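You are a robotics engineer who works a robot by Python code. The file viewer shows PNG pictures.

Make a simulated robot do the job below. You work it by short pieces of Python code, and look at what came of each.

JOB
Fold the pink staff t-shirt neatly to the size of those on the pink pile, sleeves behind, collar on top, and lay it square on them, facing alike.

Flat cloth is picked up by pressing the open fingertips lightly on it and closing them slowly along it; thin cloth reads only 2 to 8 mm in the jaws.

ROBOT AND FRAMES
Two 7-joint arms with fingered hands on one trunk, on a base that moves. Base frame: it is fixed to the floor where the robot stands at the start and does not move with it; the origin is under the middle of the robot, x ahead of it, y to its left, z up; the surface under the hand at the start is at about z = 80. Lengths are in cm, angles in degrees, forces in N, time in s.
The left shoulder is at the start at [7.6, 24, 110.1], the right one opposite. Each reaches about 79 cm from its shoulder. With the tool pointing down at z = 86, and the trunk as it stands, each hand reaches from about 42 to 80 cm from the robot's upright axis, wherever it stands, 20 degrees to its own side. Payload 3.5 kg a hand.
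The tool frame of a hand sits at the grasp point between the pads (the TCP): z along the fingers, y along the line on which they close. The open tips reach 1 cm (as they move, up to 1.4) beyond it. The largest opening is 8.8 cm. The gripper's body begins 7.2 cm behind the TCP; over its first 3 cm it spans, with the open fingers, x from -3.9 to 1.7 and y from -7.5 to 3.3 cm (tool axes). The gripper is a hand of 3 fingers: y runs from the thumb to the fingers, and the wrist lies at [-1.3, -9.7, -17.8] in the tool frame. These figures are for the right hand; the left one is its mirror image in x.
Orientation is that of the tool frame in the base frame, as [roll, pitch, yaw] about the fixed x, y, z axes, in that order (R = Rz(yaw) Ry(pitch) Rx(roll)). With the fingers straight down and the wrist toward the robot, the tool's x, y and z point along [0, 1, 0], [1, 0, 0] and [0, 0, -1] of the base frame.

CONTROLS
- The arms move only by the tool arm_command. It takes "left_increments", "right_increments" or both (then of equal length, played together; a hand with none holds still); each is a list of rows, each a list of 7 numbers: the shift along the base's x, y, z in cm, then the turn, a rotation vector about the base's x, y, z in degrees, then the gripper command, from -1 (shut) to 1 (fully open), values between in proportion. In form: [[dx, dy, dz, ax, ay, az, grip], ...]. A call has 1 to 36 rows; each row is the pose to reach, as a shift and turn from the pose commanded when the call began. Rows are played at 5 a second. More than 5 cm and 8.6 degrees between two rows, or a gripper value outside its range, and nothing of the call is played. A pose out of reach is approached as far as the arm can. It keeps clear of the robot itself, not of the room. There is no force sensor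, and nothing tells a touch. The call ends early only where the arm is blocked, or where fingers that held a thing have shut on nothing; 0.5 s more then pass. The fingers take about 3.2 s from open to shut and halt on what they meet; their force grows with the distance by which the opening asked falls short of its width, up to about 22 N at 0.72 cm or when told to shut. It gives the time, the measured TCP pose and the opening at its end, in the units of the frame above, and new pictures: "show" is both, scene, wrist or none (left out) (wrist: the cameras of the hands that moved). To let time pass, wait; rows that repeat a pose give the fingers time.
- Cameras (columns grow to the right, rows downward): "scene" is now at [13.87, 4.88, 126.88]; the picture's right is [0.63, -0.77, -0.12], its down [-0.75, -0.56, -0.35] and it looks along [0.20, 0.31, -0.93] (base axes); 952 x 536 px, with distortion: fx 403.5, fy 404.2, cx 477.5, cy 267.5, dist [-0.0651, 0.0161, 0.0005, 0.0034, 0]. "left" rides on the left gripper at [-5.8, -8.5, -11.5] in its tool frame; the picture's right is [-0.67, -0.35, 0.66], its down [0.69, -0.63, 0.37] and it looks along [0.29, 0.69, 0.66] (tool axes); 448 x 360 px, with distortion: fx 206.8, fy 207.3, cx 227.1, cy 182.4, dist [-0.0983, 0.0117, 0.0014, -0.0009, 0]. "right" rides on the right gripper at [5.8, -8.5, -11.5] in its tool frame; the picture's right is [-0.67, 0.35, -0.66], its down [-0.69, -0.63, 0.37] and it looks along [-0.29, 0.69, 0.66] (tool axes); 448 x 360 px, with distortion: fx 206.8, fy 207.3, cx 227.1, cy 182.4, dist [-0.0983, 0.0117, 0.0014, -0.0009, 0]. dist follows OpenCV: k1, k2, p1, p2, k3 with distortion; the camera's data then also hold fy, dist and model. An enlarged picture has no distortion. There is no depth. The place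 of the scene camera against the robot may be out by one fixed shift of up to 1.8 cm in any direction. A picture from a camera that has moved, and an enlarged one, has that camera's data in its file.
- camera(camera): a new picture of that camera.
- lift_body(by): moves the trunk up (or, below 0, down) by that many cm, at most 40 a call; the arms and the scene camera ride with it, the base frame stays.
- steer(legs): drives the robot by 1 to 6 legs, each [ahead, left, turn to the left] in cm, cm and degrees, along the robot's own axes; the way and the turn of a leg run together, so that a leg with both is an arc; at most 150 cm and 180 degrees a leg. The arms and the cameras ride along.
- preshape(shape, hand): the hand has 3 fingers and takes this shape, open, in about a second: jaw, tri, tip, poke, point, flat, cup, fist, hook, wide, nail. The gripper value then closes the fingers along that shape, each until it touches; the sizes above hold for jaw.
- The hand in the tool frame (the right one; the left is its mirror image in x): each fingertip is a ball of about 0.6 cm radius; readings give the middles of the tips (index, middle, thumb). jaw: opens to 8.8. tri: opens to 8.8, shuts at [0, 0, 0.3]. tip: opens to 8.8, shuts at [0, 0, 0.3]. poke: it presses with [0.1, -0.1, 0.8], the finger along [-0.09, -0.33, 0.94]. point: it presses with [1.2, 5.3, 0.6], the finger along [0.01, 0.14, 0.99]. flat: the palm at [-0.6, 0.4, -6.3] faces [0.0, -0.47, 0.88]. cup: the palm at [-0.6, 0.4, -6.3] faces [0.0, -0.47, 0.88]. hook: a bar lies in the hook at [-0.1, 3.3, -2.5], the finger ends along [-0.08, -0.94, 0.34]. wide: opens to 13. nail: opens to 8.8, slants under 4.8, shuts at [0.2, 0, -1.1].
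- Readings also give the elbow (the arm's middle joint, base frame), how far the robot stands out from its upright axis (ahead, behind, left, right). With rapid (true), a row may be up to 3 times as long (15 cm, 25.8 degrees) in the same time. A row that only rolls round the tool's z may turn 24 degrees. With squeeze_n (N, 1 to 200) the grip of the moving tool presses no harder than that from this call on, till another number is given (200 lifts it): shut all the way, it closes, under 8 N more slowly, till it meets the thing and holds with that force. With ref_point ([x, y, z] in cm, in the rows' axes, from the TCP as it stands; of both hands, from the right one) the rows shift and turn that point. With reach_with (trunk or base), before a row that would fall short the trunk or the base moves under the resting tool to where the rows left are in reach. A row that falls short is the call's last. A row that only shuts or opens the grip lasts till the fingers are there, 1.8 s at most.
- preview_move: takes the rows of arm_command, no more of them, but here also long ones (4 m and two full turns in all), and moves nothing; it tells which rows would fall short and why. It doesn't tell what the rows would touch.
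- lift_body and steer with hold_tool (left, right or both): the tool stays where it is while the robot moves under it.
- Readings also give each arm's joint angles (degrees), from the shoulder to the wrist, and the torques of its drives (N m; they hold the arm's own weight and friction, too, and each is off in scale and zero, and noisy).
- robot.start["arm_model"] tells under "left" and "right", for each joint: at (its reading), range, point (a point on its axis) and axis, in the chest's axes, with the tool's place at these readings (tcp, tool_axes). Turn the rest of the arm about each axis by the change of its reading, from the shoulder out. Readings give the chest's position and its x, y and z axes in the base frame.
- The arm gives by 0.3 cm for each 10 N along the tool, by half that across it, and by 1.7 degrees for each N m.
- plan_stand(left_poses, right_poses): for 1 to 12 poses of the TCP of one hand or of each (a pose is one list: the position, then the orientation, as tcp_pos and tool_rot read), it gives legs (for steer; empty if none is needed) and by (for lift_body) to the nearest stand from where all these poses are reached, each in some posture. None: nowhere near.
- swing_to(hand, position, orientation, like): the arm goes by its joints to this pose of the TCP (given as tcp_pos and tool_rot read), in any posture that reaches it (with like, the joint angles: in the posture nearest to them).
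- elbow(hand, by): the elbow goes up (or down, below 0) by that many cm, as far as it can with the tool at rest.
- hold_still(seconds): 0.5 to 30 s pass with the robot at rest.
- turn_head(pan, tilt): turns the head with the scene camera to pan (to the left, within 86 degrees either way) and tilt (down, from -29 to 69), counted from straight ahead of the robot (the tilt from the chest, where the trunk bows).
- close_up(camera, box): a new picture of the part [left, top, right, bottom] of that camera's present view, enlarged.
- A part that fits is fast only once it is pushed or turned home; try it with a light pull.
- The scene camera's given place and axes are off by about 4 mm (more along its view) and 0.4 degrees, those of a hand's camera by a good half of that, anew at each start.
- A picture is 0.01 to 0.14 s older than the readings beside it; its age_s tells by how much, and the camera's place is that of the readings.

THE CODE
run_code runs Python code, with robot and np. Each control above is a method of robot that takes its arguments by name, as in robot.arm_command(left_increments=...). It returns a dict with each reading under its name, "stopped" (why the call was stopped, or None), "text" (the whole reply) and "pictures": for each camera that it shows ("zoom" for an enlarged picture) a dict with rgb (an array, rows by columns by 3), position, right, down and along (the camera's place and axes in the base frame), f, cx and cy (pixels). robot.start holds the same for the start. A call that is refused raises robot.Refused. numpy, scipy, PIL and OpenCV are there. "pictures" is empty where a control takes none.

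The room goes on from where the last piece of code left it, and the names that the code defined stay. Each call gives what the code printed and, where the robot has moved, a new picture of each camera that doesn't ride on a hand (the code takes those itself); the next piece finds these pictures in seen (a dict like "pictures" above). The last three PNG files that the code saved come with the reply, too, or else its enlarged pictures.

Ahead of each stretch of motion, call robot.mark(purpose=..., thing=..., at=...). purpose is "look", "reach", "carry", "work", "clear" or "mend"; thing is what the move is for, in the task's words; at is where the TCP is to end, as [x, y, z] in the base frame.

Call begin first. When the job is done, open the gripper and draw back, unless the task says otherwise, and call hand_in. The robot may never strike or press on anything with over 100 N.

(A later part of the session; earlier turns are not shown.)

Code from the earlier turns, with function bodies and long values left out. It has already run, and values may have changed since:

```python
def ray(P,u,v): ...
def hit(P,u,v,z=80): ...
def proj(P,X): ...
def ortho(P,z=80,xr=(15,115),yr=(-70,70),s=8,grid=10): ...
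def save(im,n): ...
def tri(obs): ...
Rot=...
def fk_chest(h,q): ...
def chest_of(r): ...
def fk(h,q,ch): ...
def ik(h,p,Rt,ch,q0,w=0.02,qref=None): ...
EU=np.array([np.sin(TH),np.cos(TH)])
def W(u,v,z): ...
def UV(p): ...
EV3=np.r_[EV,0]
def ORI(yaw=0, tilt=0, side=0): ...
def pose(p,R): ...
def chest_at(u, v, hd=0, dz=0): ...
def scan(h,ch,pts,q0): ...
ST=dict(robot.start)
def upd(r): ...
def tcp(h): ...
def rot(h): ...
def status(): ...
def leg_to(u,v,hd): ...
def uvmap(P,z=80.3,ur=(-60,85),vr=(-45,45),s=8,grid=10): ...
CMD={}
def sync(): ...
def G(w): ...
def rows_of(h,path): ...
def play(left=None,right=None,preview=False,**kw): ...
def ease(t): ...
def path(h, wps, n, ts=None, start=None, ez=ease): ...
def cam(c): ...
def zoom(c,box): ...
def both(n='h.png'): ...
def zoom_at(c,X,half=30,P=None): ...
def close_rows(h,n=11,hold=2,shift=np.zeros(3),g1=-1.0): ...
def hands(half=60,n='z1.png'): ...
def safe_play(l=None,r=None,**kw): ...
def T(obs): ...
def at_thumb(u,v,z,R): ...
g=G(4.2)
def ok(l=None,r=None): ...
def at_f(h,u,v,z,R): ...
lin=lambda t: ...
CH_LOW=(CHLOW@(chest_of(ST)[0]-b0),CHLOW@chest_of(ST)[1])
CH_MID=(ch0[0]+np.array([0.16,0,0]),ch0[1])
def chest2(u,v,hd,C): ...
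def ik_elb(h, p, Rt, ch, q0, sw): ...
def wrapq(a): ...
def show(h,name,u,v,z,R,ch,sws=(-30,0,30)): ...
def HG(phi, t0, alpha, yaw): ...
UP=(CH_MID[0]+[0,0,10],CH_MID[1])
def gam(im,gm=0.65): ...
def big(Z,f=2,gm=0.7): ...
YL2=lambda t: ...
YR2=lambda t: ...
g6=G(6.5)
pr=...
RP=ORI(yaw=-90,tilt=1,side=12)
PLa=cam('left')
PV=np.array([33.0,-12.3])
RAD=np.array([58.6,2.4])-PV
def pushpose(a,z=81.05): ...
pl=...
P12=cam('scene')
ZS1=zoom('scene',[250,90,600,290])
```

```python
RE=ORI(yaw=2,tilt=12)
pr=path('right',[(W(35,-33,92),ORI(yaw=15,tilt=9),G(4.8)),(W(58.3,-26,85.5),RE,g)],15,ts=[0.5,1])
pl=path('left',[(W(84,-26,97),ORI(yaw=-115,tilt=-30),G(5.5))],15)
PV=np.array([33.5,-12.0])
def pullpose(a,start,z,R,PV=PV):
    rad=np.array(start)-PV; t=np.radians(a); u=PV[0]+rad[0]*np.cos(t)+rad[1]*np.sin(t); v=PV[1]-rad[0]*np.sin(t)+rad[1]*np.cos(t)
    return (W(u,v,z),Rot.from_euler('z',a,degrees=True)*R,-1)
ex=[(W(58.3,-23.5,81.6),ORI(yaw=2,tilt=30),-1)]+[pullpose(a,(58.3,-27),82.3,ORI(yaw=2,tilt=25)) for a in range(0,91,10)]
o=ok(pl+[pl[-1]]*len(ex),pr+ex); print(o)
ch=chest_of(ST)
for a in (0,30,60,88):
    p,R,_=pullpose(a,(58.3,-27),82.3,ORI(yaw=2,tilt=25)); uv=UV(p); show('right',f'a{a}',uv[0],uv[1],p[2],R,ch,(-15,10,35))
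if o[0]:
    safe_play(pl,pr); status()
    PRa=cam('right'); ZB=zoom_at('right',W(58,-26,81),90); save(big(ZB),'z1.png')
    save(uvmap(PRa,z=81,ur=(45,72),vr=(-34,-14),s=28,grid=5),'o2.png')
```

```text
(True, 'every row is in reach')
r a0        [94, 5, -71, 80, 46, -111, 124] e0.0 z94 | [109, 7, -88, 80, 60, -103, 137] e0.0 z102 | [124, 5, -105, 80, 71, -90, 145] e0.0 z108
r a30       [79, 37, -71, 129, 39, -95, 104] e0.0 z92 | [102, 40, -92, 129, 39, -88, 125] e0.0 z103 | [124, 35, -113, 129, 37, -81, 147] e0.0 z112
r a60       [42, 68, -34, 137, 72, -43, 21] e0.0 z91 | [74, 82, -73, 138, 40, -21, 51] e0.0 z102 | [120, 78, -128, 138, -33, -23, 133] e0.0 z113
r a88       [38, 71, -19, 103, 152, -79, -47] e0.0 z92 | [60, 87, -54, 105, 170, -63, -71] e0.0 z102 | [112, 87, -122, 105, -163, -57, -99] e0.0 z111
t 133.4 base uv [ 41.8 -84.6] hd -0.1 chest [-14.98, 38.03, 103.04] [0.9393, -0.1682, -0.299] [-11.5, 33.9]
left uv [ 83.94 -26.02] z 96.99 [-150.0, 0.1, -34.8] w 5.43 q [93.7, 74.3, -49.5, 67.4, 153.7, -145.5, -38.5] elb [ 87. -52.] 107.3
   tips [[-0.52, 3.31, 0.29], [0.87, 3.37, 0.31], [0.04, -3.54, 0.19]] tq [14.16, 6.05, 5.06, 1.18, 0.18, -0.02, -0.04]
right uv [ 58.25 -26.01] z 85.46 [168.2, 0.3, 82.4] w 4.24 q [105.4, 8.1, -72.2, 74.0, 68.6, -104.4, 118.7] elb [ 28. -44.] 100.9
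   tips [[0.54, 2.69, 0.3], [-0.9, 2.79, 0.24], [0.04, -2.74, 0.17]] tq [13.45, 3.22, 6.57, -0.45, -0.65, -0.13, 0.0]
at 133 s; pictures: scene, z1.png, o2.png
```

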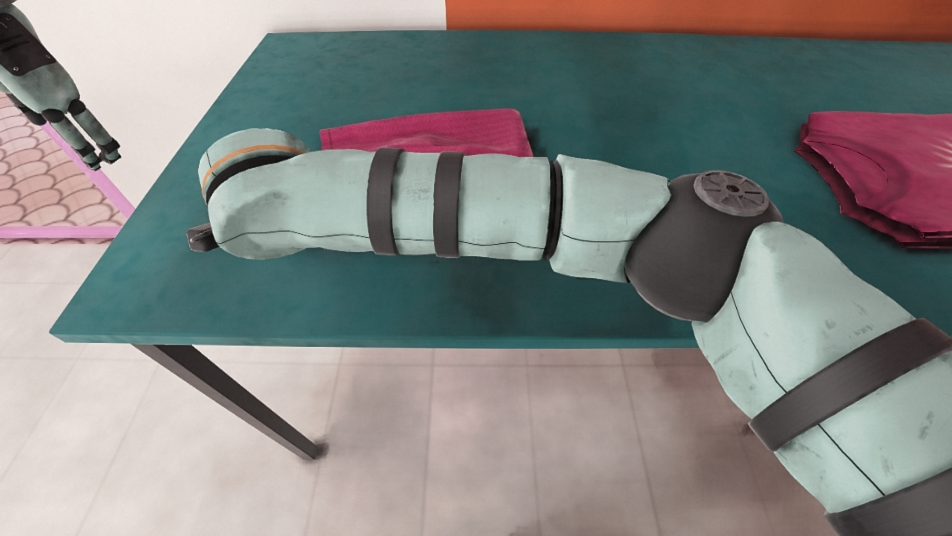

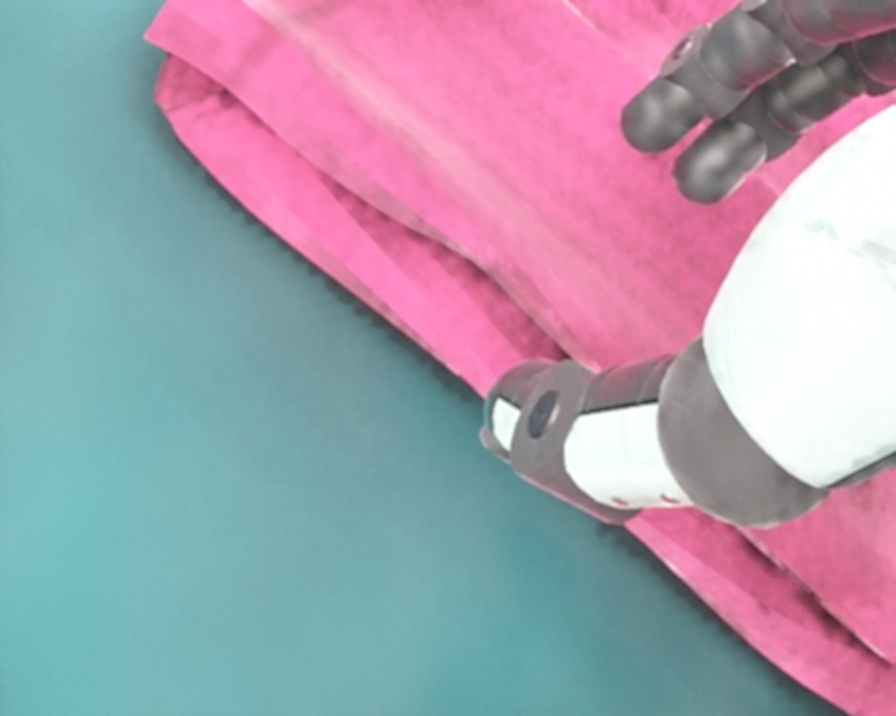

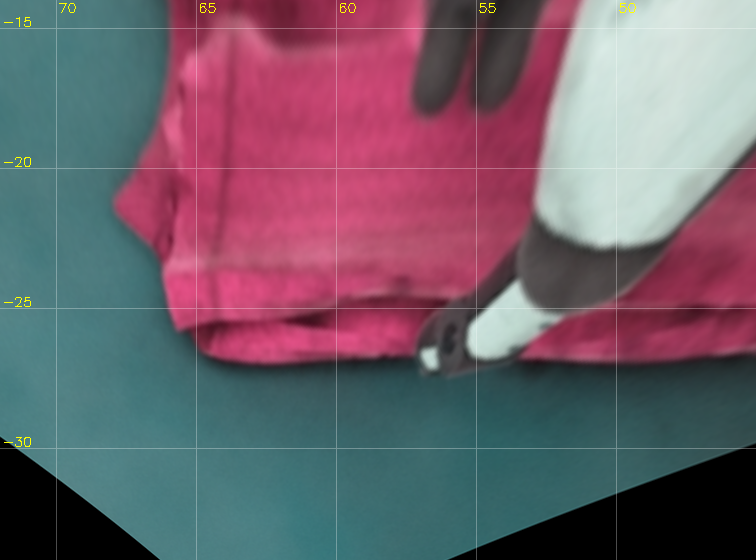

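```python
def edge_pose(w,u,vf,zf,dz=1.0,yaw=2):
    s=w+1.25; R=ORI(yaw=yaw,tilt=np.degrees(np.arcsin(dz/s)))
    return W(u,vf,zf)-R.apply([-0.17,s/2,0.28]),R
p,R=edge_pose(4.2,58.3,-22.6,81.42)
pr=path('right',[(p+[0,0,1.6],R,g),(p,R,g)],6,ts=[0.5,1])
safe_play(None,pr); status()
ZB0=zoom_at('right',tcp('right'),70)
pr=[]
for w in np.linspace(3.95,0,14):
    p,R=edge_pose(max(w+0.15,1.1),58.3,-22.6,81.42); pr.append((p,R,G(w)))
pr+=[pr[-1]]*2
safe_play(None,pr); status()
ZB=zoom_at('right',tcp('right'),70); save(np.hstack([big(ZB0,1.6,0.9),big(ZB,1.6,0.9)]),'z1.png')
```

```text
t 135.1 base uv [ 41.8 -84.6] hd -0.1 chest [-15.08, 38.03, 103.07] [0.9397, -0.1682, -0.2978] [-11.5, 33.9]
left uv [ 83.92 -26.08] z 97.01 [-150.0, 0.1, -34.8] w 5.43 q [93.6, 74.2, -49.5, 67.2, 153.6, -145.5, -38.6] elb [ 87. -52.] 107.3
   tips [[-0.52, 3.31, 0.29], [0.87, 3.37, 0.31], [0.04, -3.54, 0.19]] tq [14.12, 6.02, 4.57, 1.01, 0.14, -0.03, -0.09]
right uv [ 58.27 -25.42] z 81.5 [169.7, 0.0, 82.0] w 4.19 q [101.9, 6.1, -74.0, 69.6, 64.5, -99.1, 116.5] elb [ 28. -44.] 98.7
   tips [[0.54, 2.69, 0.3], [-0.92, 2.7, 0.35], [0.04, -2.74, 0.17]] tq [9.69, 2.04, 4.05, -0.9, 0.6, 0.21, -0.15]
t 138.8 base uv [ 41.8 -84.6] hd -0.1 chest [-14.99, 38.02, 102.91] [0.9389, -0.1681, -0.3003] [-11.5, 33.9]
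left uv [ 83.91 -26.06] z 97.02 [-150.0, 0.1, -34.8] w 5.43 q [94.1, 74.4, -49.7, 67.3, 154.0, -145.7, -38.3] elb [ 87. -52.] 107.2
   tips [[-0.52, 3.31, 0.29], [0.87, 3.37, 0.31], [0.04, -3.54, 0.19]] tq [13.98, 6.77, 4.84, 1.32, 0.15, 0.03, -0.08]
right uv [ 58.37 -23.87] z 81.37 [154.8, 0.2, 82.1] w 0.99 q [101.5, 6.1, -81.3, 72.9, 50.2, -99.1, 126.2] elb [ 28. -44.] 98.0
   tips [[0.06, 1.03, 0.27], [-0.89, 0.98, 0.28], [-0.06, -0.64, -0.02]] tq [10.98, 2.24, 5.13, -0.96, 0.18, 0.24, -0.06]
at 139 s; pictures: scene, z1.png
```

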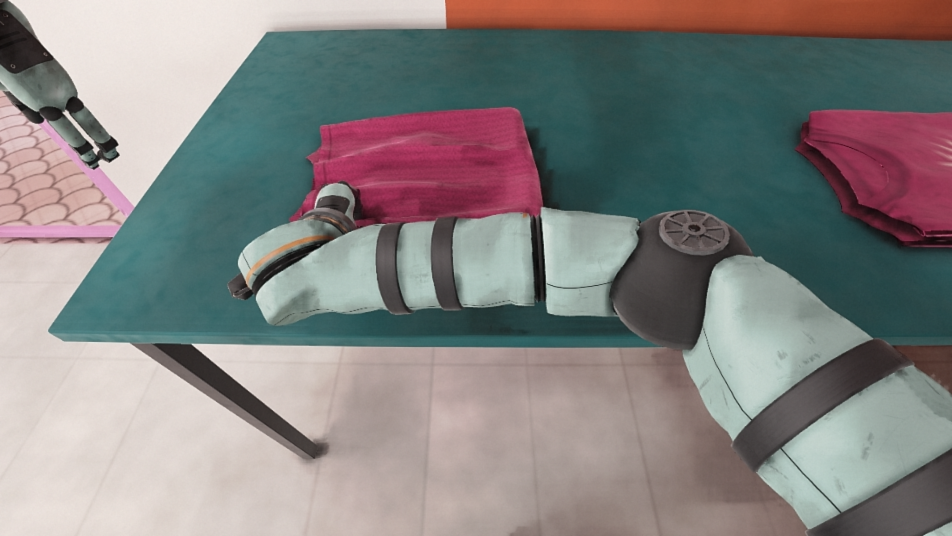

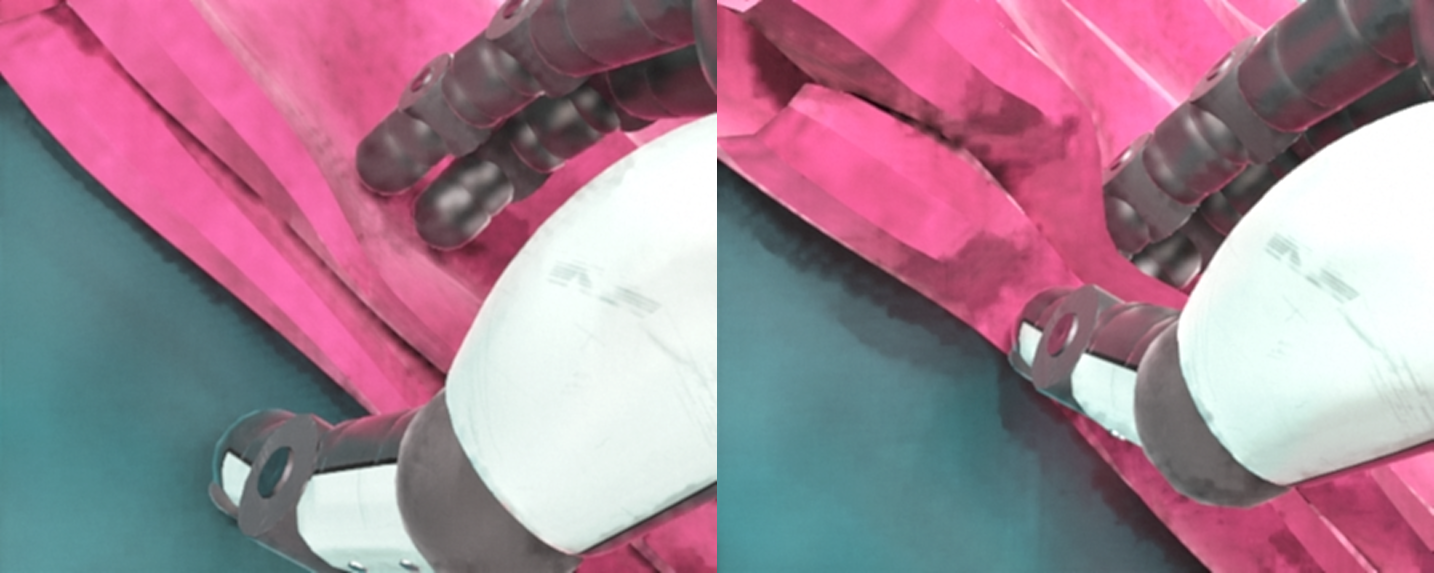

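```python
Rg=CMD['right'][1]; st=(58.3,-23.9)
robot.mark(purpose="work", thing="pull the folded pink staff t-shirt round so its collar end overhangs the table edge", at=pullpose(89,st,82,Rg)[0].tolist())
A=[0.3,1.5,3.5,6,9,12,15,18,21,24,27,30,32.5,34,35]
pr=[pullpose(a,st,min(82.0,81.6+0.2*i),Rg) for i,a in enumerate(A)]
safe_play(None,pr); status()
P12=cam('scene'); save(uvmap(P12,z=81.8,ur=(5,80),vr=(-52,12),s=12,grid=5),'o1.png'); a,b=both()
```

```text
t 142.4 base uv [ 41.8 -84.6] hd -0.1 chest [-14.92, 37.99, 102.87] [0.9386, -0.1679, -0.3014] [-11.5, 33.9]
left uv [ 83.9  -26.02] z 97.01 [-150.0, 0.2, -34.7] w 5.43 q [94.1, 74.5, -49.7, 67.4, 154.2, -145.8, -38.2] elb [ 87. -52.] 107.2
   tips [[-0.52, 3.31, 0.29], [0.87, 3.37, 0.31], [0.04, -3.54, 0.19]] tq [14.08, 5.98, 4.51, 1.1, 0.15, 0.01, -0.08]
right uv [ 46.89 -35.98] z 82.07 [154.6, 0.1, 117.2] w 0.88 q [96.9, 44.5, -88.6, 128.1, 33.1, -77.1, 113.8] elb [  9. -44.] 101.0
   tips [[0.04, 1.06, 0.27], [-0.87, 0.98, 0.14], [0.2, -0.5, 0.05]] tq [11.75, 2.62, 6.4, -0.13, -0.37, 0.04, -0.05]
at 143 s; pictures: scene, o1.png, h.png
```

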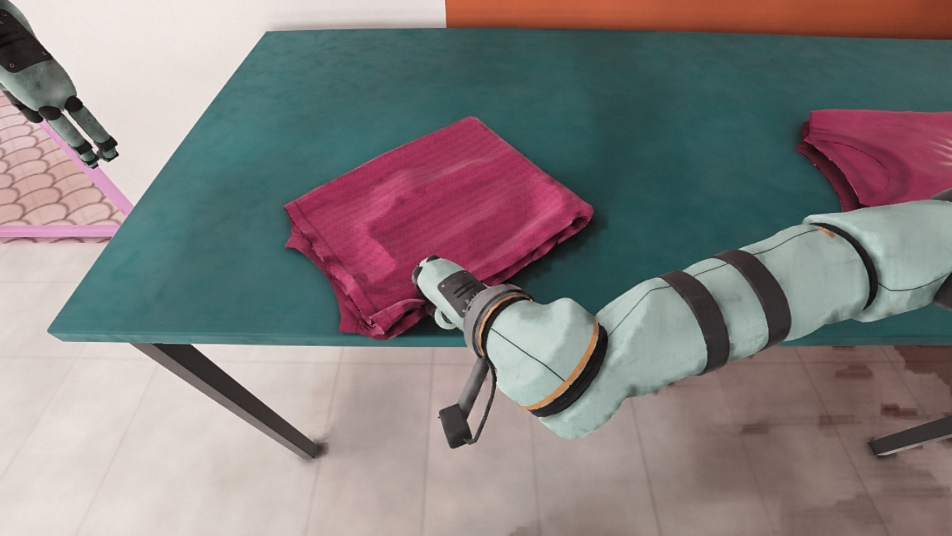

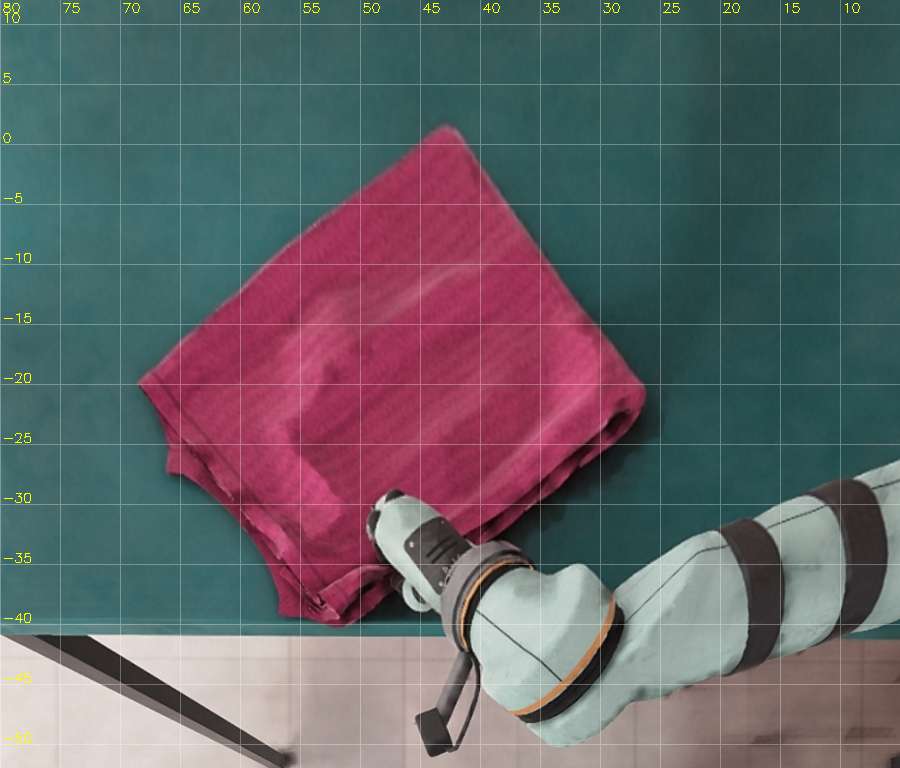

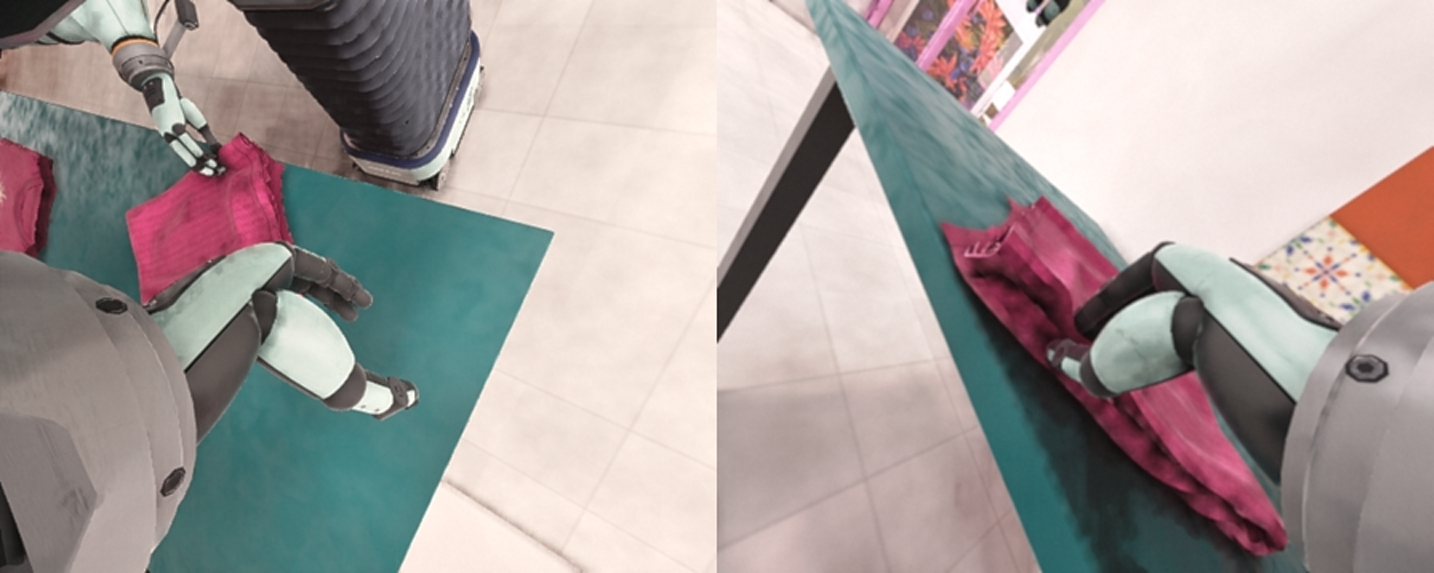

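```python
A=[36,38,41,44.5,48,51.5,55,58.5,62,65.5,69,72.5,76,79,82,84.5,86.5,87.5]
pr=[pullpose(a,st,82.0,Rg,PV=PV) for a in A]
pr=[(p-EV3*0.9*(i+1)/len(A),Rot.from_euler('z',-6*(i+1)/len(A),degrees=True)*R,gg) for i,(p,R,gg) in enumerate(pr)]
safe_play(None,pr); status()
P12=cam('scene'); save(uvmap(P12,z=81.5,ur=(5,65),vr=(-55,0),s=14,grid=5),'o1.png'); a,b=both()
ZS1=zoom('scene',[380,170,780,430]); save(ZS1['rgb'],'z2.png')
```

```text
t 147.2 base uv [ 41.8 -84.6] hd -0.1 chest [-15.05, 37.96, 103.09] [0.9397, -0.168, -0.298] [-11.5, 33.9]
left uv [ 83.85 -26.02] z 97.02 [-150.0, 0.2, -34.7] w 5.43 q [93.6, 74.2, -49.4, 67.2, 153.6, -145.4, -38.6] elb [ 87. -52.] 107.3
   tips [[-0.52, 3.31, 0.29], [0.87, 3.37, 0.31], [0.04, -3.54, 0.19]] tq [14.52, 6.54, 4.9, 1.16, 0.13, -0.01, -0.05]
right uv [ 22.59 -38.19] z 82.03 [154.8, 0.0, 163.5] w 0.75 q [99.7, 90.5, -106.4, 114.3, -14.0, 41.2, 62.6] elb [ -8. -59.] 108.9
   tips [[0.59, 1.08, 0.3], [-1.04, 0.75, 0.16], [0.63, -0.6, 0.09]] tq [8.72, 3.35, 5.95, -1.31, 0.13, 0.17, -0.02]
at 148 s; pictures: scene, o1.png, h.png, z2.png
```

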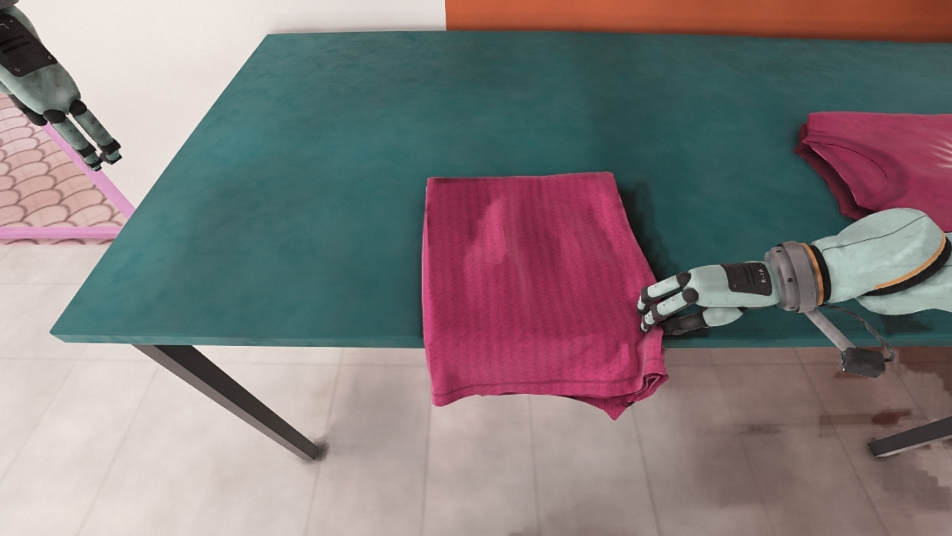

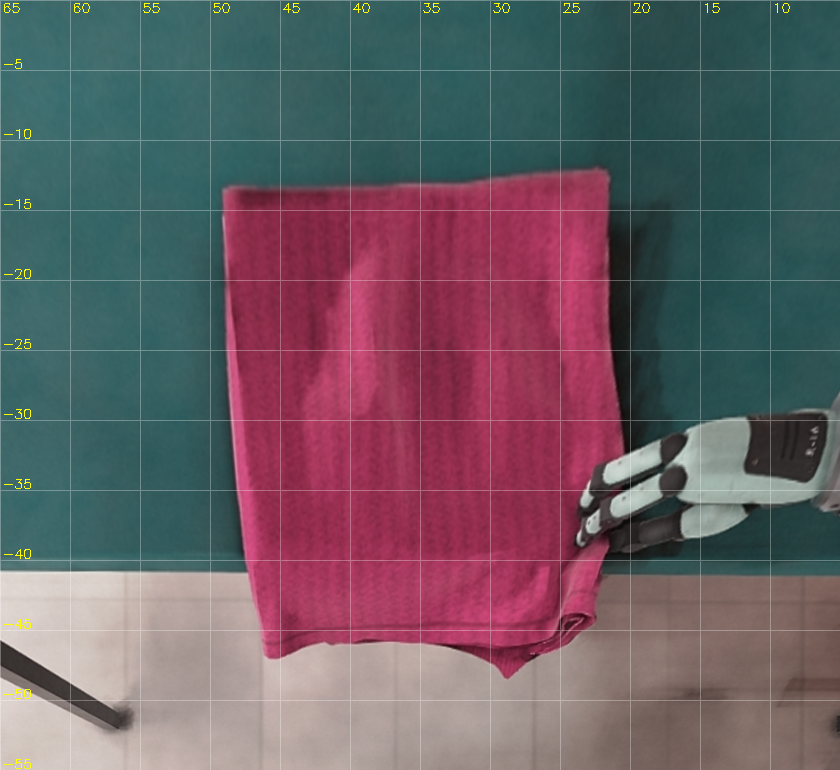

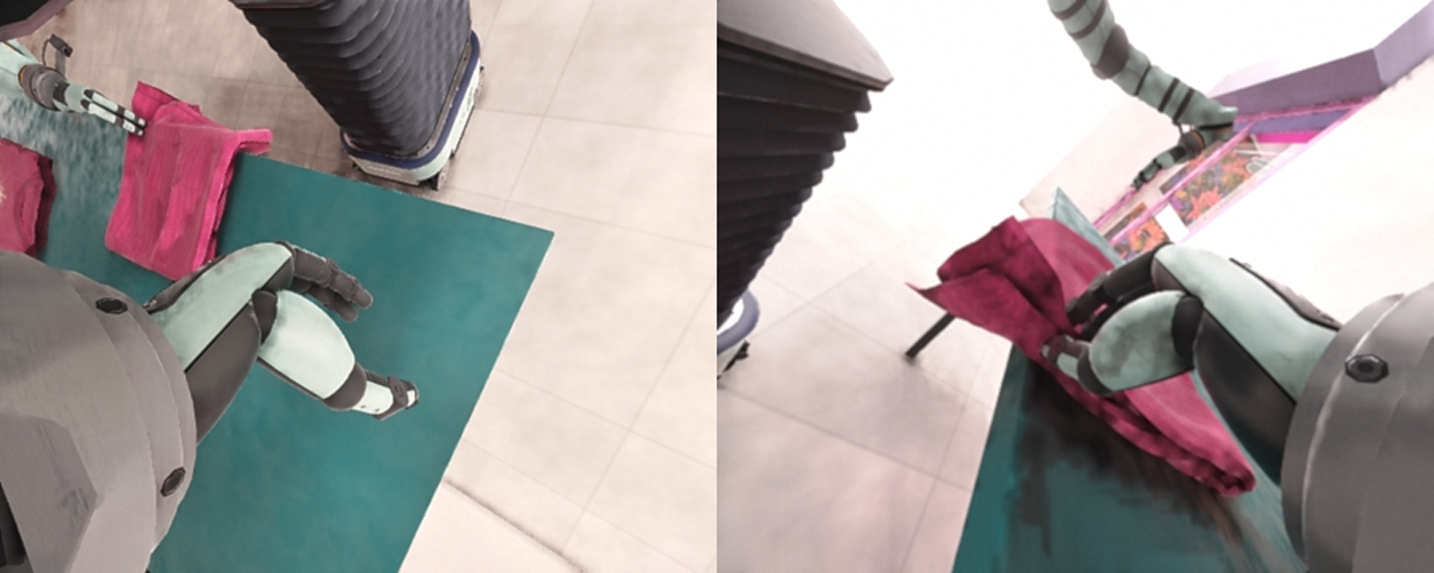

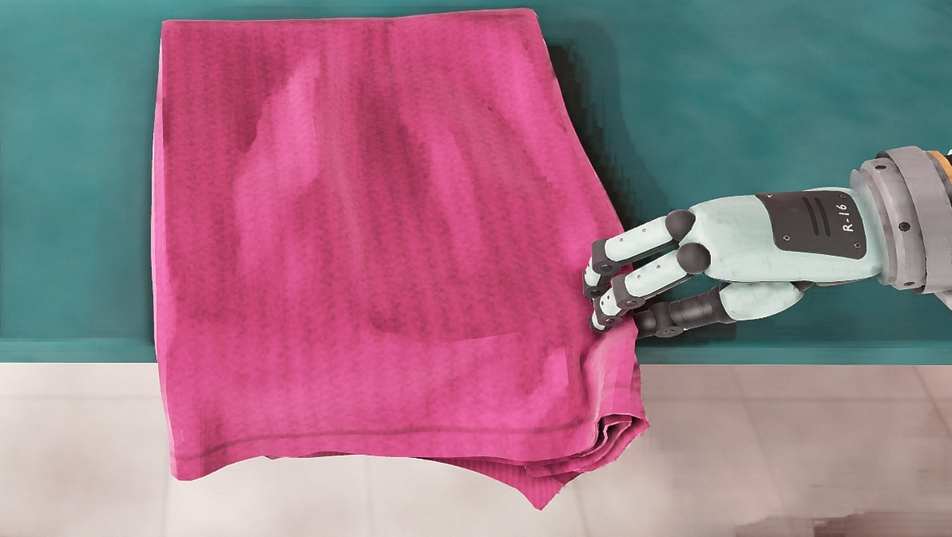

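```python
ZA=zoom_at('left',W(43,-43,79),36); save(big(ZA,2.2,0.9),'z1.png')
ZS1=zoom('scene',[400,320,560,425]); save(ZS1['rgb'],'z2.png')
ZB=zoom_at('right',W(30,-44,81),70); save(big(ZB,2.2,0.7),'z3.png')
```

```text
at 148 s; pictures: z1.png, z2.png, z3.png
```

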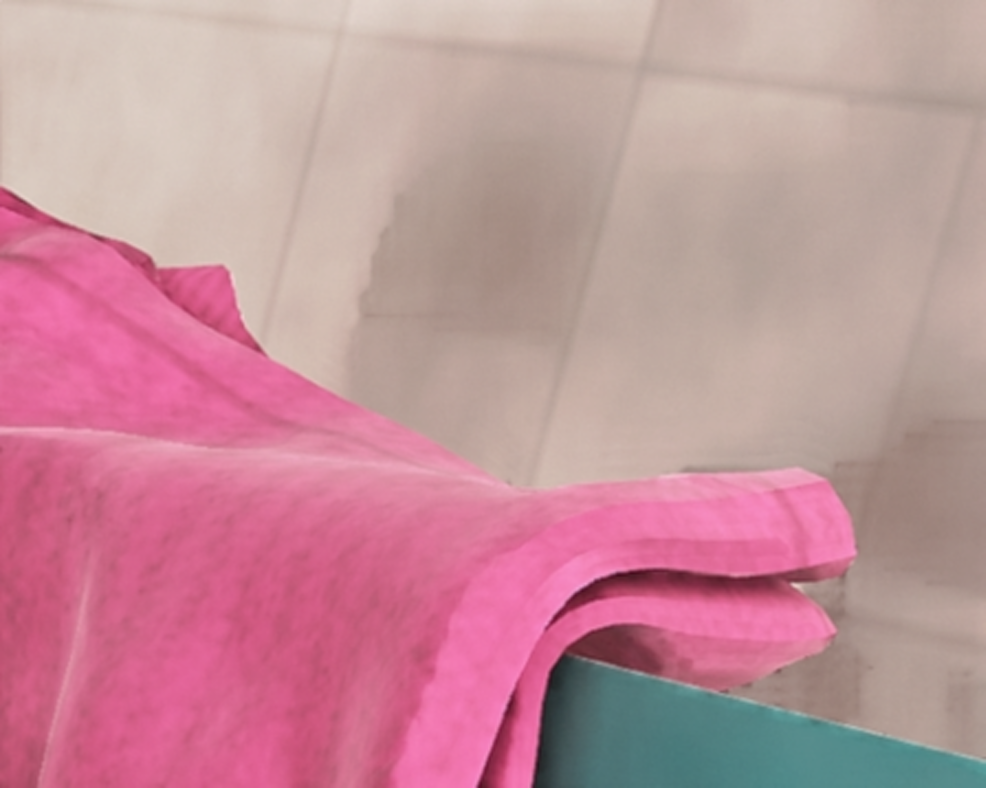

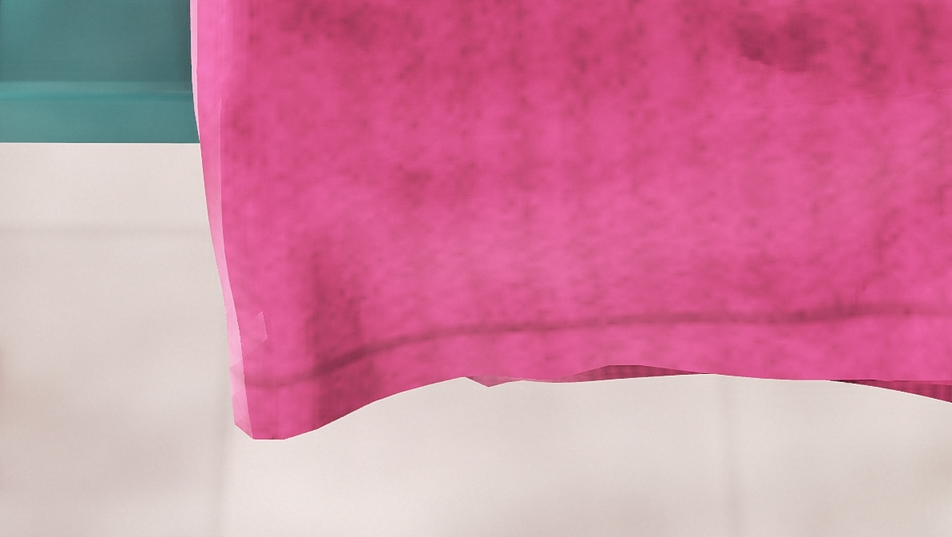

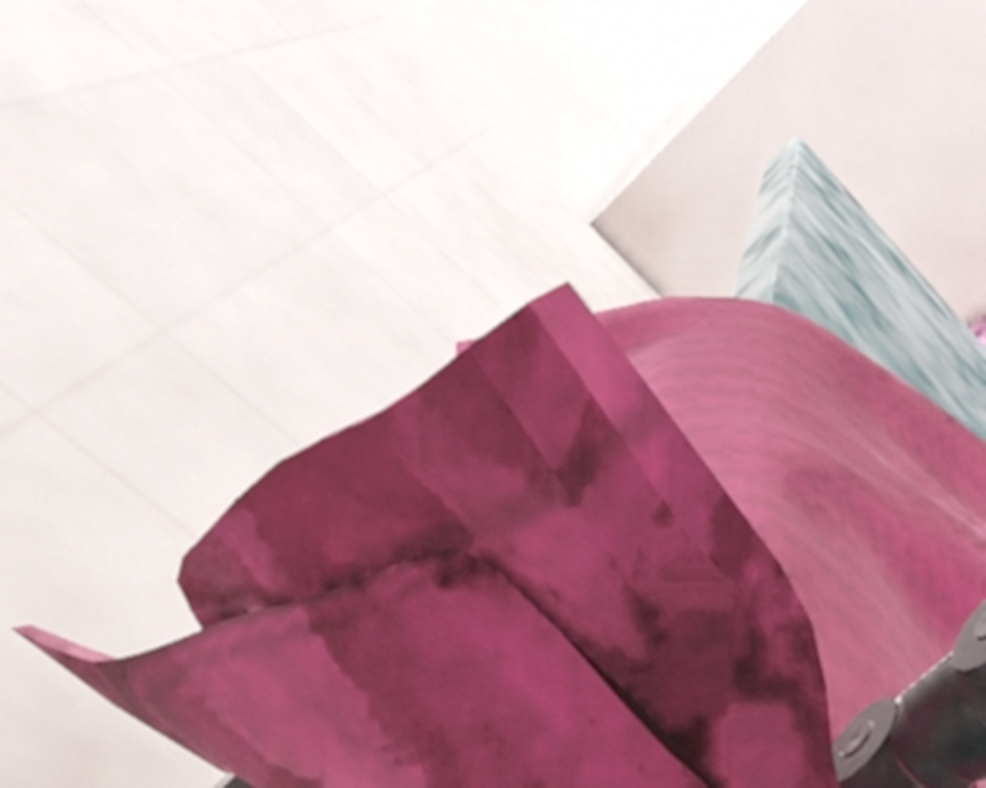

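```python
f=2.2
print('hem corner top',T([(ZA,825/f,478/f),(ZS1,280,439)]))
print('hem corner side',T([(ZA,856/f,553/f),(ZS1,235,423)]))
print('right collar tip',T([(ZA,226/f,266/f),(P12,614,419),(ZB,14/f,628/f)]))
def hit_u(P,a,b,u):
    w=ray(P,a,b); o=np.array(P['position']); t=(u-UV(o)[0])/(w[:2]@EU); X=o+t*w; return [round(UV(X)[1],1),round(X[2],1)]
for uu in (46,47):
    print(uu,'top outer',[hit_u(ZA,a/f,b/f,uu) for a,b in [(440,640),(500,540),(600,505),(700,495),(820,480)]])
    print(uu,'mid',[hit_u(ZA,a/f,b/f,uu) for a,b in [(510,690),(560,605),(650,570),(780,578),(850,565)]])
    print(uu,'bottom',[hit_u(ZA,a/f,b/f,uu) for a,b in [(545,690),(570,650),(640,625),(740,640),(835,632),(740,688)]])
print('edge',[UV(hit(ZA,a/f,b/f,80)).round(1) for a,b in [(570,653),(980,757)]],[UV(hit(ZS1,a,b,80)).round(1) for a,b in [(10,88),(190,88)]])
for zz in (76,77,78): print(zz,UV(hit(ZS1,100,143,zz)).round(1),UV(hit(ZS1,490,386,zz)).round(1))
```

```text
hem corner top ([45.9, -44.9], np.float64(74.6), [0.1, 0.1])
hem corner side ([46.9, -44.0], np.float64(74.0), [0.21, 0.21])
right collar tip ([26.8, -46.6], np.float64(75.4), [0.05, 0.09, 0.13])
46 top outer [[np.float64(-38.1), np.float64(81.7)], [np.float64(-40.2), np.float64(81.1)], [np.float64(-41.8), np.float64(79.3)], [np.float64(-43.1), np.float64(77.3)], [np.float64(-44.8), np.float64(74.7)]]
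46 mid [[np.float64(-37.9), np.float64(80.1)], [np.float64(-39.8), np.float64(79.6)], [np.float64(-41.3), np.float64(77.9)], [np.float64(-42.7), np.float64(75.0)], [np.float64(-43.8), np.float64(73.4)]]
46 bottom [[np.float64(-38.2), np.float64(79.4)], [np.float64(-39.1), np.float64(79.1)], [np.float64(-40.3), np.float64(77.8)], [np.float64(-41.1), np.float64(75.5)], [np.float64(-42.4), np.float64(73.3)], [np.float64(-40.3), np.float64(75.2)]]
47 top outer [[np.float64(-37.9), np.float64(82.4)], [np.float64(-40.0), np.float64(81.8)], [np.float64(-41.5), np.float64(80.1)], [np.float64(-42.8), np.float64(78.1)], [np.float64(-44.5), np.float64(75.6)]]
47 mid [[np.float64(-37.7), np.float64(80.8)], [np.float64(-39.6), np.float64(80.3)], [np.float64(-41.0), np.float64(78.7)], [np.float64(-42.4), np.float64(75.8)], [np.float64(-43.5), np.float64(74.3)]]
47 bottom [[np.float64(-38.1), np.float64(80.2)], [np.float64(-38.9), np.float64(79.9)], [np.float64(-40.1), np.float64(78.6)], [np.float64(-40.9), np.float64(76.3)], [np.float64(-42.1), np.float64(74.2)], [np.float64(-40.1), np.float64(76.0)]]
edge [array([ 47.2, -38.9]), array([ 57.4, -38.9])] [array([ 51.8, -38.8]), array([ 47.8, -38.8])]
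76 [ 50.4 -38.2] [ 41.2 -44.1]
77 [ 50.2 -38.7] [ 41.2 -44.4]
78 [ 50.  -39.2] [ 41.2 -44.8]
at 148 s; pictures: none, as the robot has not moved
```

```python
def flatR(phi,pitch,top,yaw=0):
    # tool z along packet direction pitched up by 'pitch'; phi in-plane turn; top: thumb on the hem (upper) side at the grasp
    base=ORI(yaw=-180,tilt=-90) if top else ORI(tilt=90)
    Z=lambda a:Rot.from_euler('z',a,degrees=True)
    return Z(yaw-9.9)*Rot.from_euler('y',-pitch,degrees=True)*Z(9.9+phi)*base
print(flatR(0,40,True).as_matrix().round(2))
S=(-30,0,25)
for phi in (0,-20):
    print('phi',phi)
    ch=chest2(40,-96,0,CH_LOW)
    show('left','pre',46,-46,72.5,flatR(phi,40,True),ch,S)
    show('left','grasp',44,-42,76.4,flatR(phi,40,True),ch,S)
    show('left','level',44,-43,81.5,flatR(phi,-5,True),ch,S)
    show('left','lift',44,-34,100,flatR(phi,-40,True),ch,S)
    show('left','hang',44,-36,120,flatR(phi,-60,True),chest2(40,-96,0,UP),S)
    show('left','touch',-45,-21,118,flatR(phi,-85,True,90),chest2(-42,-60,20,UP),S)
    show('left','lay',-15,-21,85.5,flatR(phi,-128,True,90),chest2(-24,-60,20,CH_MID),S)
for phi in (0,15):
    ch=chest2(40,-96,0,CH_LOW)
    show('right','grasp',24,-41.5,80,flatR(phi,-20,False),ch,S)
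    show('right','grasp',24,-41.5,80,flatR(phi,0,False),ch,S)
    show('right','lift',24,-34,100,flatR(phi,-50,False),ch,S)
    show('right','hang',24,-36,120,flatR(phi,-75,False),chest2(40,-96,0,UP),S)
    show('right','touch',-45,-1,118,flatR(phi,-90,False,90),chest2(-42,-60,20,UP),S)
    show('right','lay',-15,-1,85.5,flatR(phi,-135,False,90),chest2(-24,-60,20,CH_MID),S)
```

```text
[[-0.17  0.63  0.75]
 [-0.99 -0.11 -0.13]
 [-0.   -0.77  0.64]]
phi 0
l pre       [50, 27, -84, 98, -24, -110, -40] e0.0 z78 | [71, 24, -109, 98, 15, -139, -6] e0.0 z85 | [87, 15, -127, 97, 56, -159, 30] e0.0 z90
l grasp     [54, 25, -78, 98, -22, -104, -48] e0.0 z79 | [75, 25, -103, 98, 12, -129, -17] e0.0 z87 | [92, 18, -121, 98, 44, -144, 13] e0.0 z93
l level     [67, 29, -60, 122, 59, -133, -51] e0.0 z85 | [91, 38, -84, 123, 68, -118, -34] e0.0 z97 | [113, 36, -106, 122, 69, -101, -23] e0.0 z107
l lift      [103, 27, -38, 77, 136, -160, -49] e0.0 z104 | [117, 38, -67, 78, 131, -122, -73] e0.0 z112 | [133, 41, -93, 78, 139, -98, -88] e0.0 z118
l hang      [111, 19, -45, 39, 170, 180, -45] e0.1 z129 | [117, 23, -68, 39, 160, -146, -76] e0.0 z132 | [125, 25, -93, 39, 171, -131, -91] e0.0 z135
l touch     [99, 8, -39, 86, 128, -114, 24] e0.0 z121 | [114, 21, -61, 87, 137, -85, 7] e0.0 z130 | [129, 27, -82, 87, 153, -67, -11] e0.0 z137
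l lay       [53, 34, -49, 95, 139, -65, -55] e0.0 z93 | [73, 44, -79, 96, 168, -47, -84] e0.0 z102 | [92, 44, -105, 96, -152, -45, -115] e0.0 z110
phi -20
l pre       [41, 37, -75, 105, -88, -77, -108] e0.0 z78 | [65, 37, -104, 105, -86, -106, -107] e0.0 z85 | [83, 29, -125, 104, -83, -128, -104] e0.0 z90
l grasp     [46, 35, -71, 105, -79, -74, -114] e0.0 z79 | [70, 37, -98, 106, -77, -100, -108] e0.0 z87 | [88, 30, -120, 105, -72, -118, -101] e0.0 z93
l level     [59, 39, -53, 129, 49, -104, -85] e0.0 z85 | [86, 50, -81, 129, 50, -90, -64] e0.0 z97 | [110, 48, -108, 129, 46, -78, -45] e0.0 z108
l lift      [98, 36, -37, 83, 126, -132, -83] e0.0 z103 | [114, 48, -67, 84, 131, -101, -100] e0.0 z111 | [133, 51, -96, 84, 142, -79, -115] e0.0 z119
l hang      [104, 27, -39, 50, 153, -151, -78] e0.0 z126 | [114, 34, -69, 51, 160, -126, -99] e0.0 z131 | [124, 36, -95, 51, 174, -112, -114] e0.0 z135
l touch     [96, 9, -39, 102, 110, -111, 22] e0.0 z119 | [112, 25, -59, 103, 114, -80, 12] e0.0 z129 | [130, 32, -80, 103, 123, -55, 0] e0.0 z138
l lay       [45, 40, -49, 109, 119, -42, -63] e0.0 z91 | [68, 50, -79, 110, 166, -19, -110] e0.0 z101 | [91, 49, -108, 110, -120, -28, -170] e0.0 z110
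r grasp     [32, 46, -52, 119, -49, -79, 122] e0.0 z80 | [59, 56, -85, 120, -24, -112, 147] e0.0 z89 | [84, 52, -115, 119, 9, -142, 180] e0.0 z96
r grasp     [33, 41, -55, 103, -74, -88, 144] e0.0 z78 | [56, 49, -86, 103, -40, -122, 160] e0.0 z85 | [77, 45, -113, 103, 8, -164, -162] e0.0 z91
r lift      [69, 51, -28, 125, 46, -104, 90] e0.0 z93 | [92, 70, -61, 126, 49, -93, 112] e0.0 z105 | [128, 74, -105, 126, 47, -82, 130] e0.0 z116
r hang      [79, 49, -29, 106, 83, -121, 92] e0.0 z118 | [100, 66, -62, 107, 86, -94, 95] e0.0 z129 | [129, 68, -102, 107, 87, -70, 96] e0.0 z138
r touch     [76, 63, -25, 87, 139, -112, 9] e0.0 z120 | [98, 77, -66, 88, 149, -85, -12] e0.0 z129 | [130, 77, -114, 88, 166, -69, -32] e0.0 z137
r lay       [82, 19, -46, 50, 103, -130, 16] e0.0 z103 | [92, 25, -75, 51, 119, -111, 10] e0.0 z108 | [102, 26, -99, 51, 135, -96, 2] e0.0 z113
r grasp     [24, 47, -41, 118, -65, -53, 130] e0.0 z80 | [49, 62, -74, 119, -46, -85, 149] e0.0 z88 | [77, 61, -108, 119, -25, -112, 170] e0.0 z95
r grasp     [26, 42, -44, 102, -94, -68, 158] e0.0 z78 | [48, 54, -76, 103, -63, -98, 164] e0.0 z85 | [71, 54, -107, 103, -33, -128, -179] e0.0 z91
r lift      [62, 57, -22, 125, 47, -81, 85] e0.0 z92 | [85, 78, -56, 126, 41, -68, 109] e0.0 z105 | [129, 81, -110, 126, 29, -59, 134] e0.0 z116
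r hang      [74, 55, -26, 107, 84, -101, 87] e0.0 z117 | [96, 72, -62, 108, 85, -74, 90] e0.0 z128 | [130, 75, -107, 109, 84, -49, 93] e0.0 z138
r touch     [80, 59, -30, 73, 153, -122, 15] e0.0 z121 | [99, 71, -69, 74, 165, -99, -7] e0.0 z129 | [123, 71, -109, 74, -178, -87, -25] e0.0 z135
r lay       [91, 11, -45, 17, 106, -126, 7] e0.0 z107 | [95, 13, -74, 18, 132, -119, 4] e0.0 z108 | [99, 13, -99, 18, 153, -113, -1] e0.0 z109
at 148 s; pictures: none, as the robot has not moved
```

```python
robot.mark(purpose="reach", thing="overhanging shoulder corner of the folded pink staff t-shirt", at=W(44,-42,76.4).tolist())
r=upd(robot.steer(legs=[leg_to(40,-96,0)],hold_tool='right')); sync(); status()
g7=G(7.2); RG=flatR(-6,38,True)
pg=W(43.8,-42.2,76.4); pre=pg-7*RG.apply([0,0,1])
pl=path('left',[(W(68,-47,93),ORI(yaw=-152,tilt=-48),g7),(W(52,-52,81),flatR(-10,-5,True),g7),(pre,RG,g7)],26,ts=[0.35,0.68,1],ez=lambda t:0.8*t+0.2*t*t*(3-2*t))
ex=[(pg,RG,g7),(W(44,-43.5,81.5),flatR(-6,-5,True),-1),(W(44,-38,92),flatR(-6,-30,True),-1)]
o=ok(pl+ex,None); print(o, UV(pre),pre[2])
if o[0]:
    safe_play(pl,None); status()
    ZA=zoom('left',[0,0,448,360]); save(big(ZA,2.2,0.8),'z1.png')
```

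```text
t 150.8 base uv [ 40.4 -95.6] hd -0.1 chest [-26.45, 38.13, 103.09] [0.9398, -0.1672, -0.298] [-11.6, 33.8]
left uv [ 82.09 -37.35] z 97.04 [-150.0, 0.2, -34.7] w 5.43 q [93.6, 74.3, -49.4, 67.3, 153.6, -145.4, -38.6] elb [ 85. -63.] 107.3
   tips [[-0.52, 3.31, 0.29], [0.87, 3.37, 0.31], [0.04, -3.54, 0.19]] tq [13.73, 6.7, 4.75, 1.06, 0.09, 0.05, -0.05]
right uv [ 22.58 -38.16] z 82.04 [154.8, 0.0, 163.5] w 0.75 q [99.9, 72.3, -102.5, 86.3, -15.3, 53.5, 63.3] elb [ -5. -62.] 106.6
   tips [[0.59, 1.08, 0.3], [-1.04, 0.75, 0.16], [0.63, -0.6, 0.09]] tq [11.77, 3.54, 6.47, -2.33, 0.19, 0.21, -0.04]
(False, 'left hand would fall short: row 13, 14, 15, 16, 17, 18, 19, 20, 21, 22, 23, 24, 25, 26, 27, 28 (row 13: joint 4 at its end (1 is at the shoulder); short by 1.4 cm and 3.0 degrees; another posture of the arm reaches the last pose; with reach_with the robot looks for a place from which the rows are in reach)') [ 44.53169924 -47.68585764] 72.11397827857729
at 151 s; pictures: scene
```

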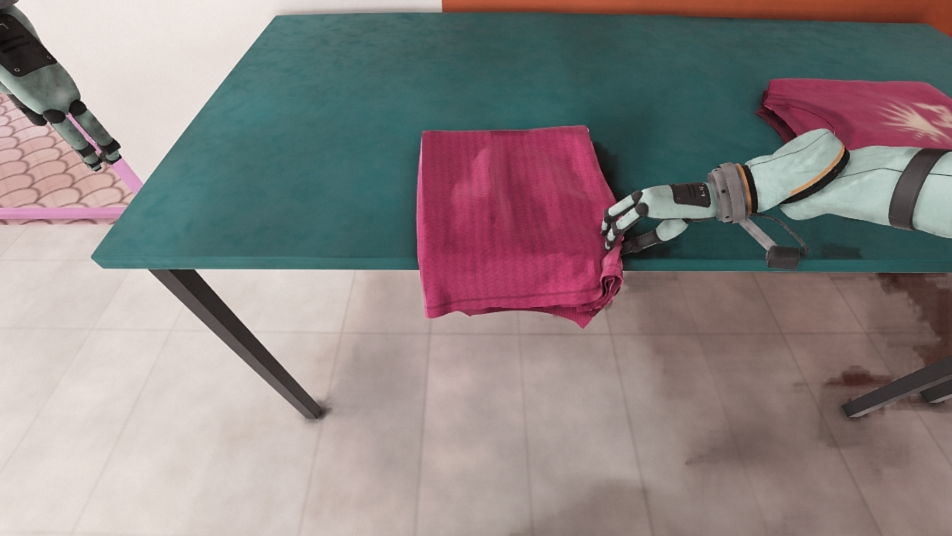

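```python
pl=path('left',[(W(65,-43.5,91),ORI(yaw=-155,tilt=-42),g7),(W(54,-45.5,77),flatR(-8,-15,True),g7),(W(50,-47,71.8),flatR(-6,16,True),g7),(pre,RG,g7)],26,ts=[0.3,0.6,0.82,1],ez=lambda t:0.8*t+0.2*t*t*(3-2*t))
o=ok(pl+ex,None); print(o)
if o[0]:
    safe_play(pl,None); status()
    ZA=zoom('left',[0,0,448,360]); save(big(ZA,2.2,0.8),'z1.png')
    ZS1=zoom('scene',[380,240,660,400]); save(ZS1['rgb'],'z2.png')
```

```text
(True, 'every row is in reach')
t 157.6 base uv [ 40.4 -95.6] hd -0.1 chest [-26.49, 38.09, 103.13] [0.9401, -0.1671, -0.2973] [-11.6, 33.8]
left uv [ 44.66 -47.66] z 72.06 [-52.3, 3.8, -105.0] w 7.07 q [39.4, 27.0, -76.5, 101.7, -37.7, -94.5, -55.7] elb [ 73. -72.] 75.8
   tips [[-0.52, 4.26, 0.44], [0.97, 4.17, 0.29], [0.02, -4.17, 0.23]] tq [7.24, 0.99, 2.17, 5.13, -0.49, -0.32, -0.15]
right uv [ 22.56 -38.15] z 82.02 [154.7, 0.0, 163.5] w 0.75 q [99.8, 72.1, -102.5, 86.1, -15.3, 53.5, 63.2] elb [ -5. -62.] 106.6
   tips [[0.59, 1.08, 0.3], [-1.04, 0.75, 0.16], [0.63, -0.6, 0.09]] tq [11.99, 4.12, 6.3, -2.06, 0.17, 0.21, -0.01]
at 158 s; pictures: scene, z1.png, z2.png
```

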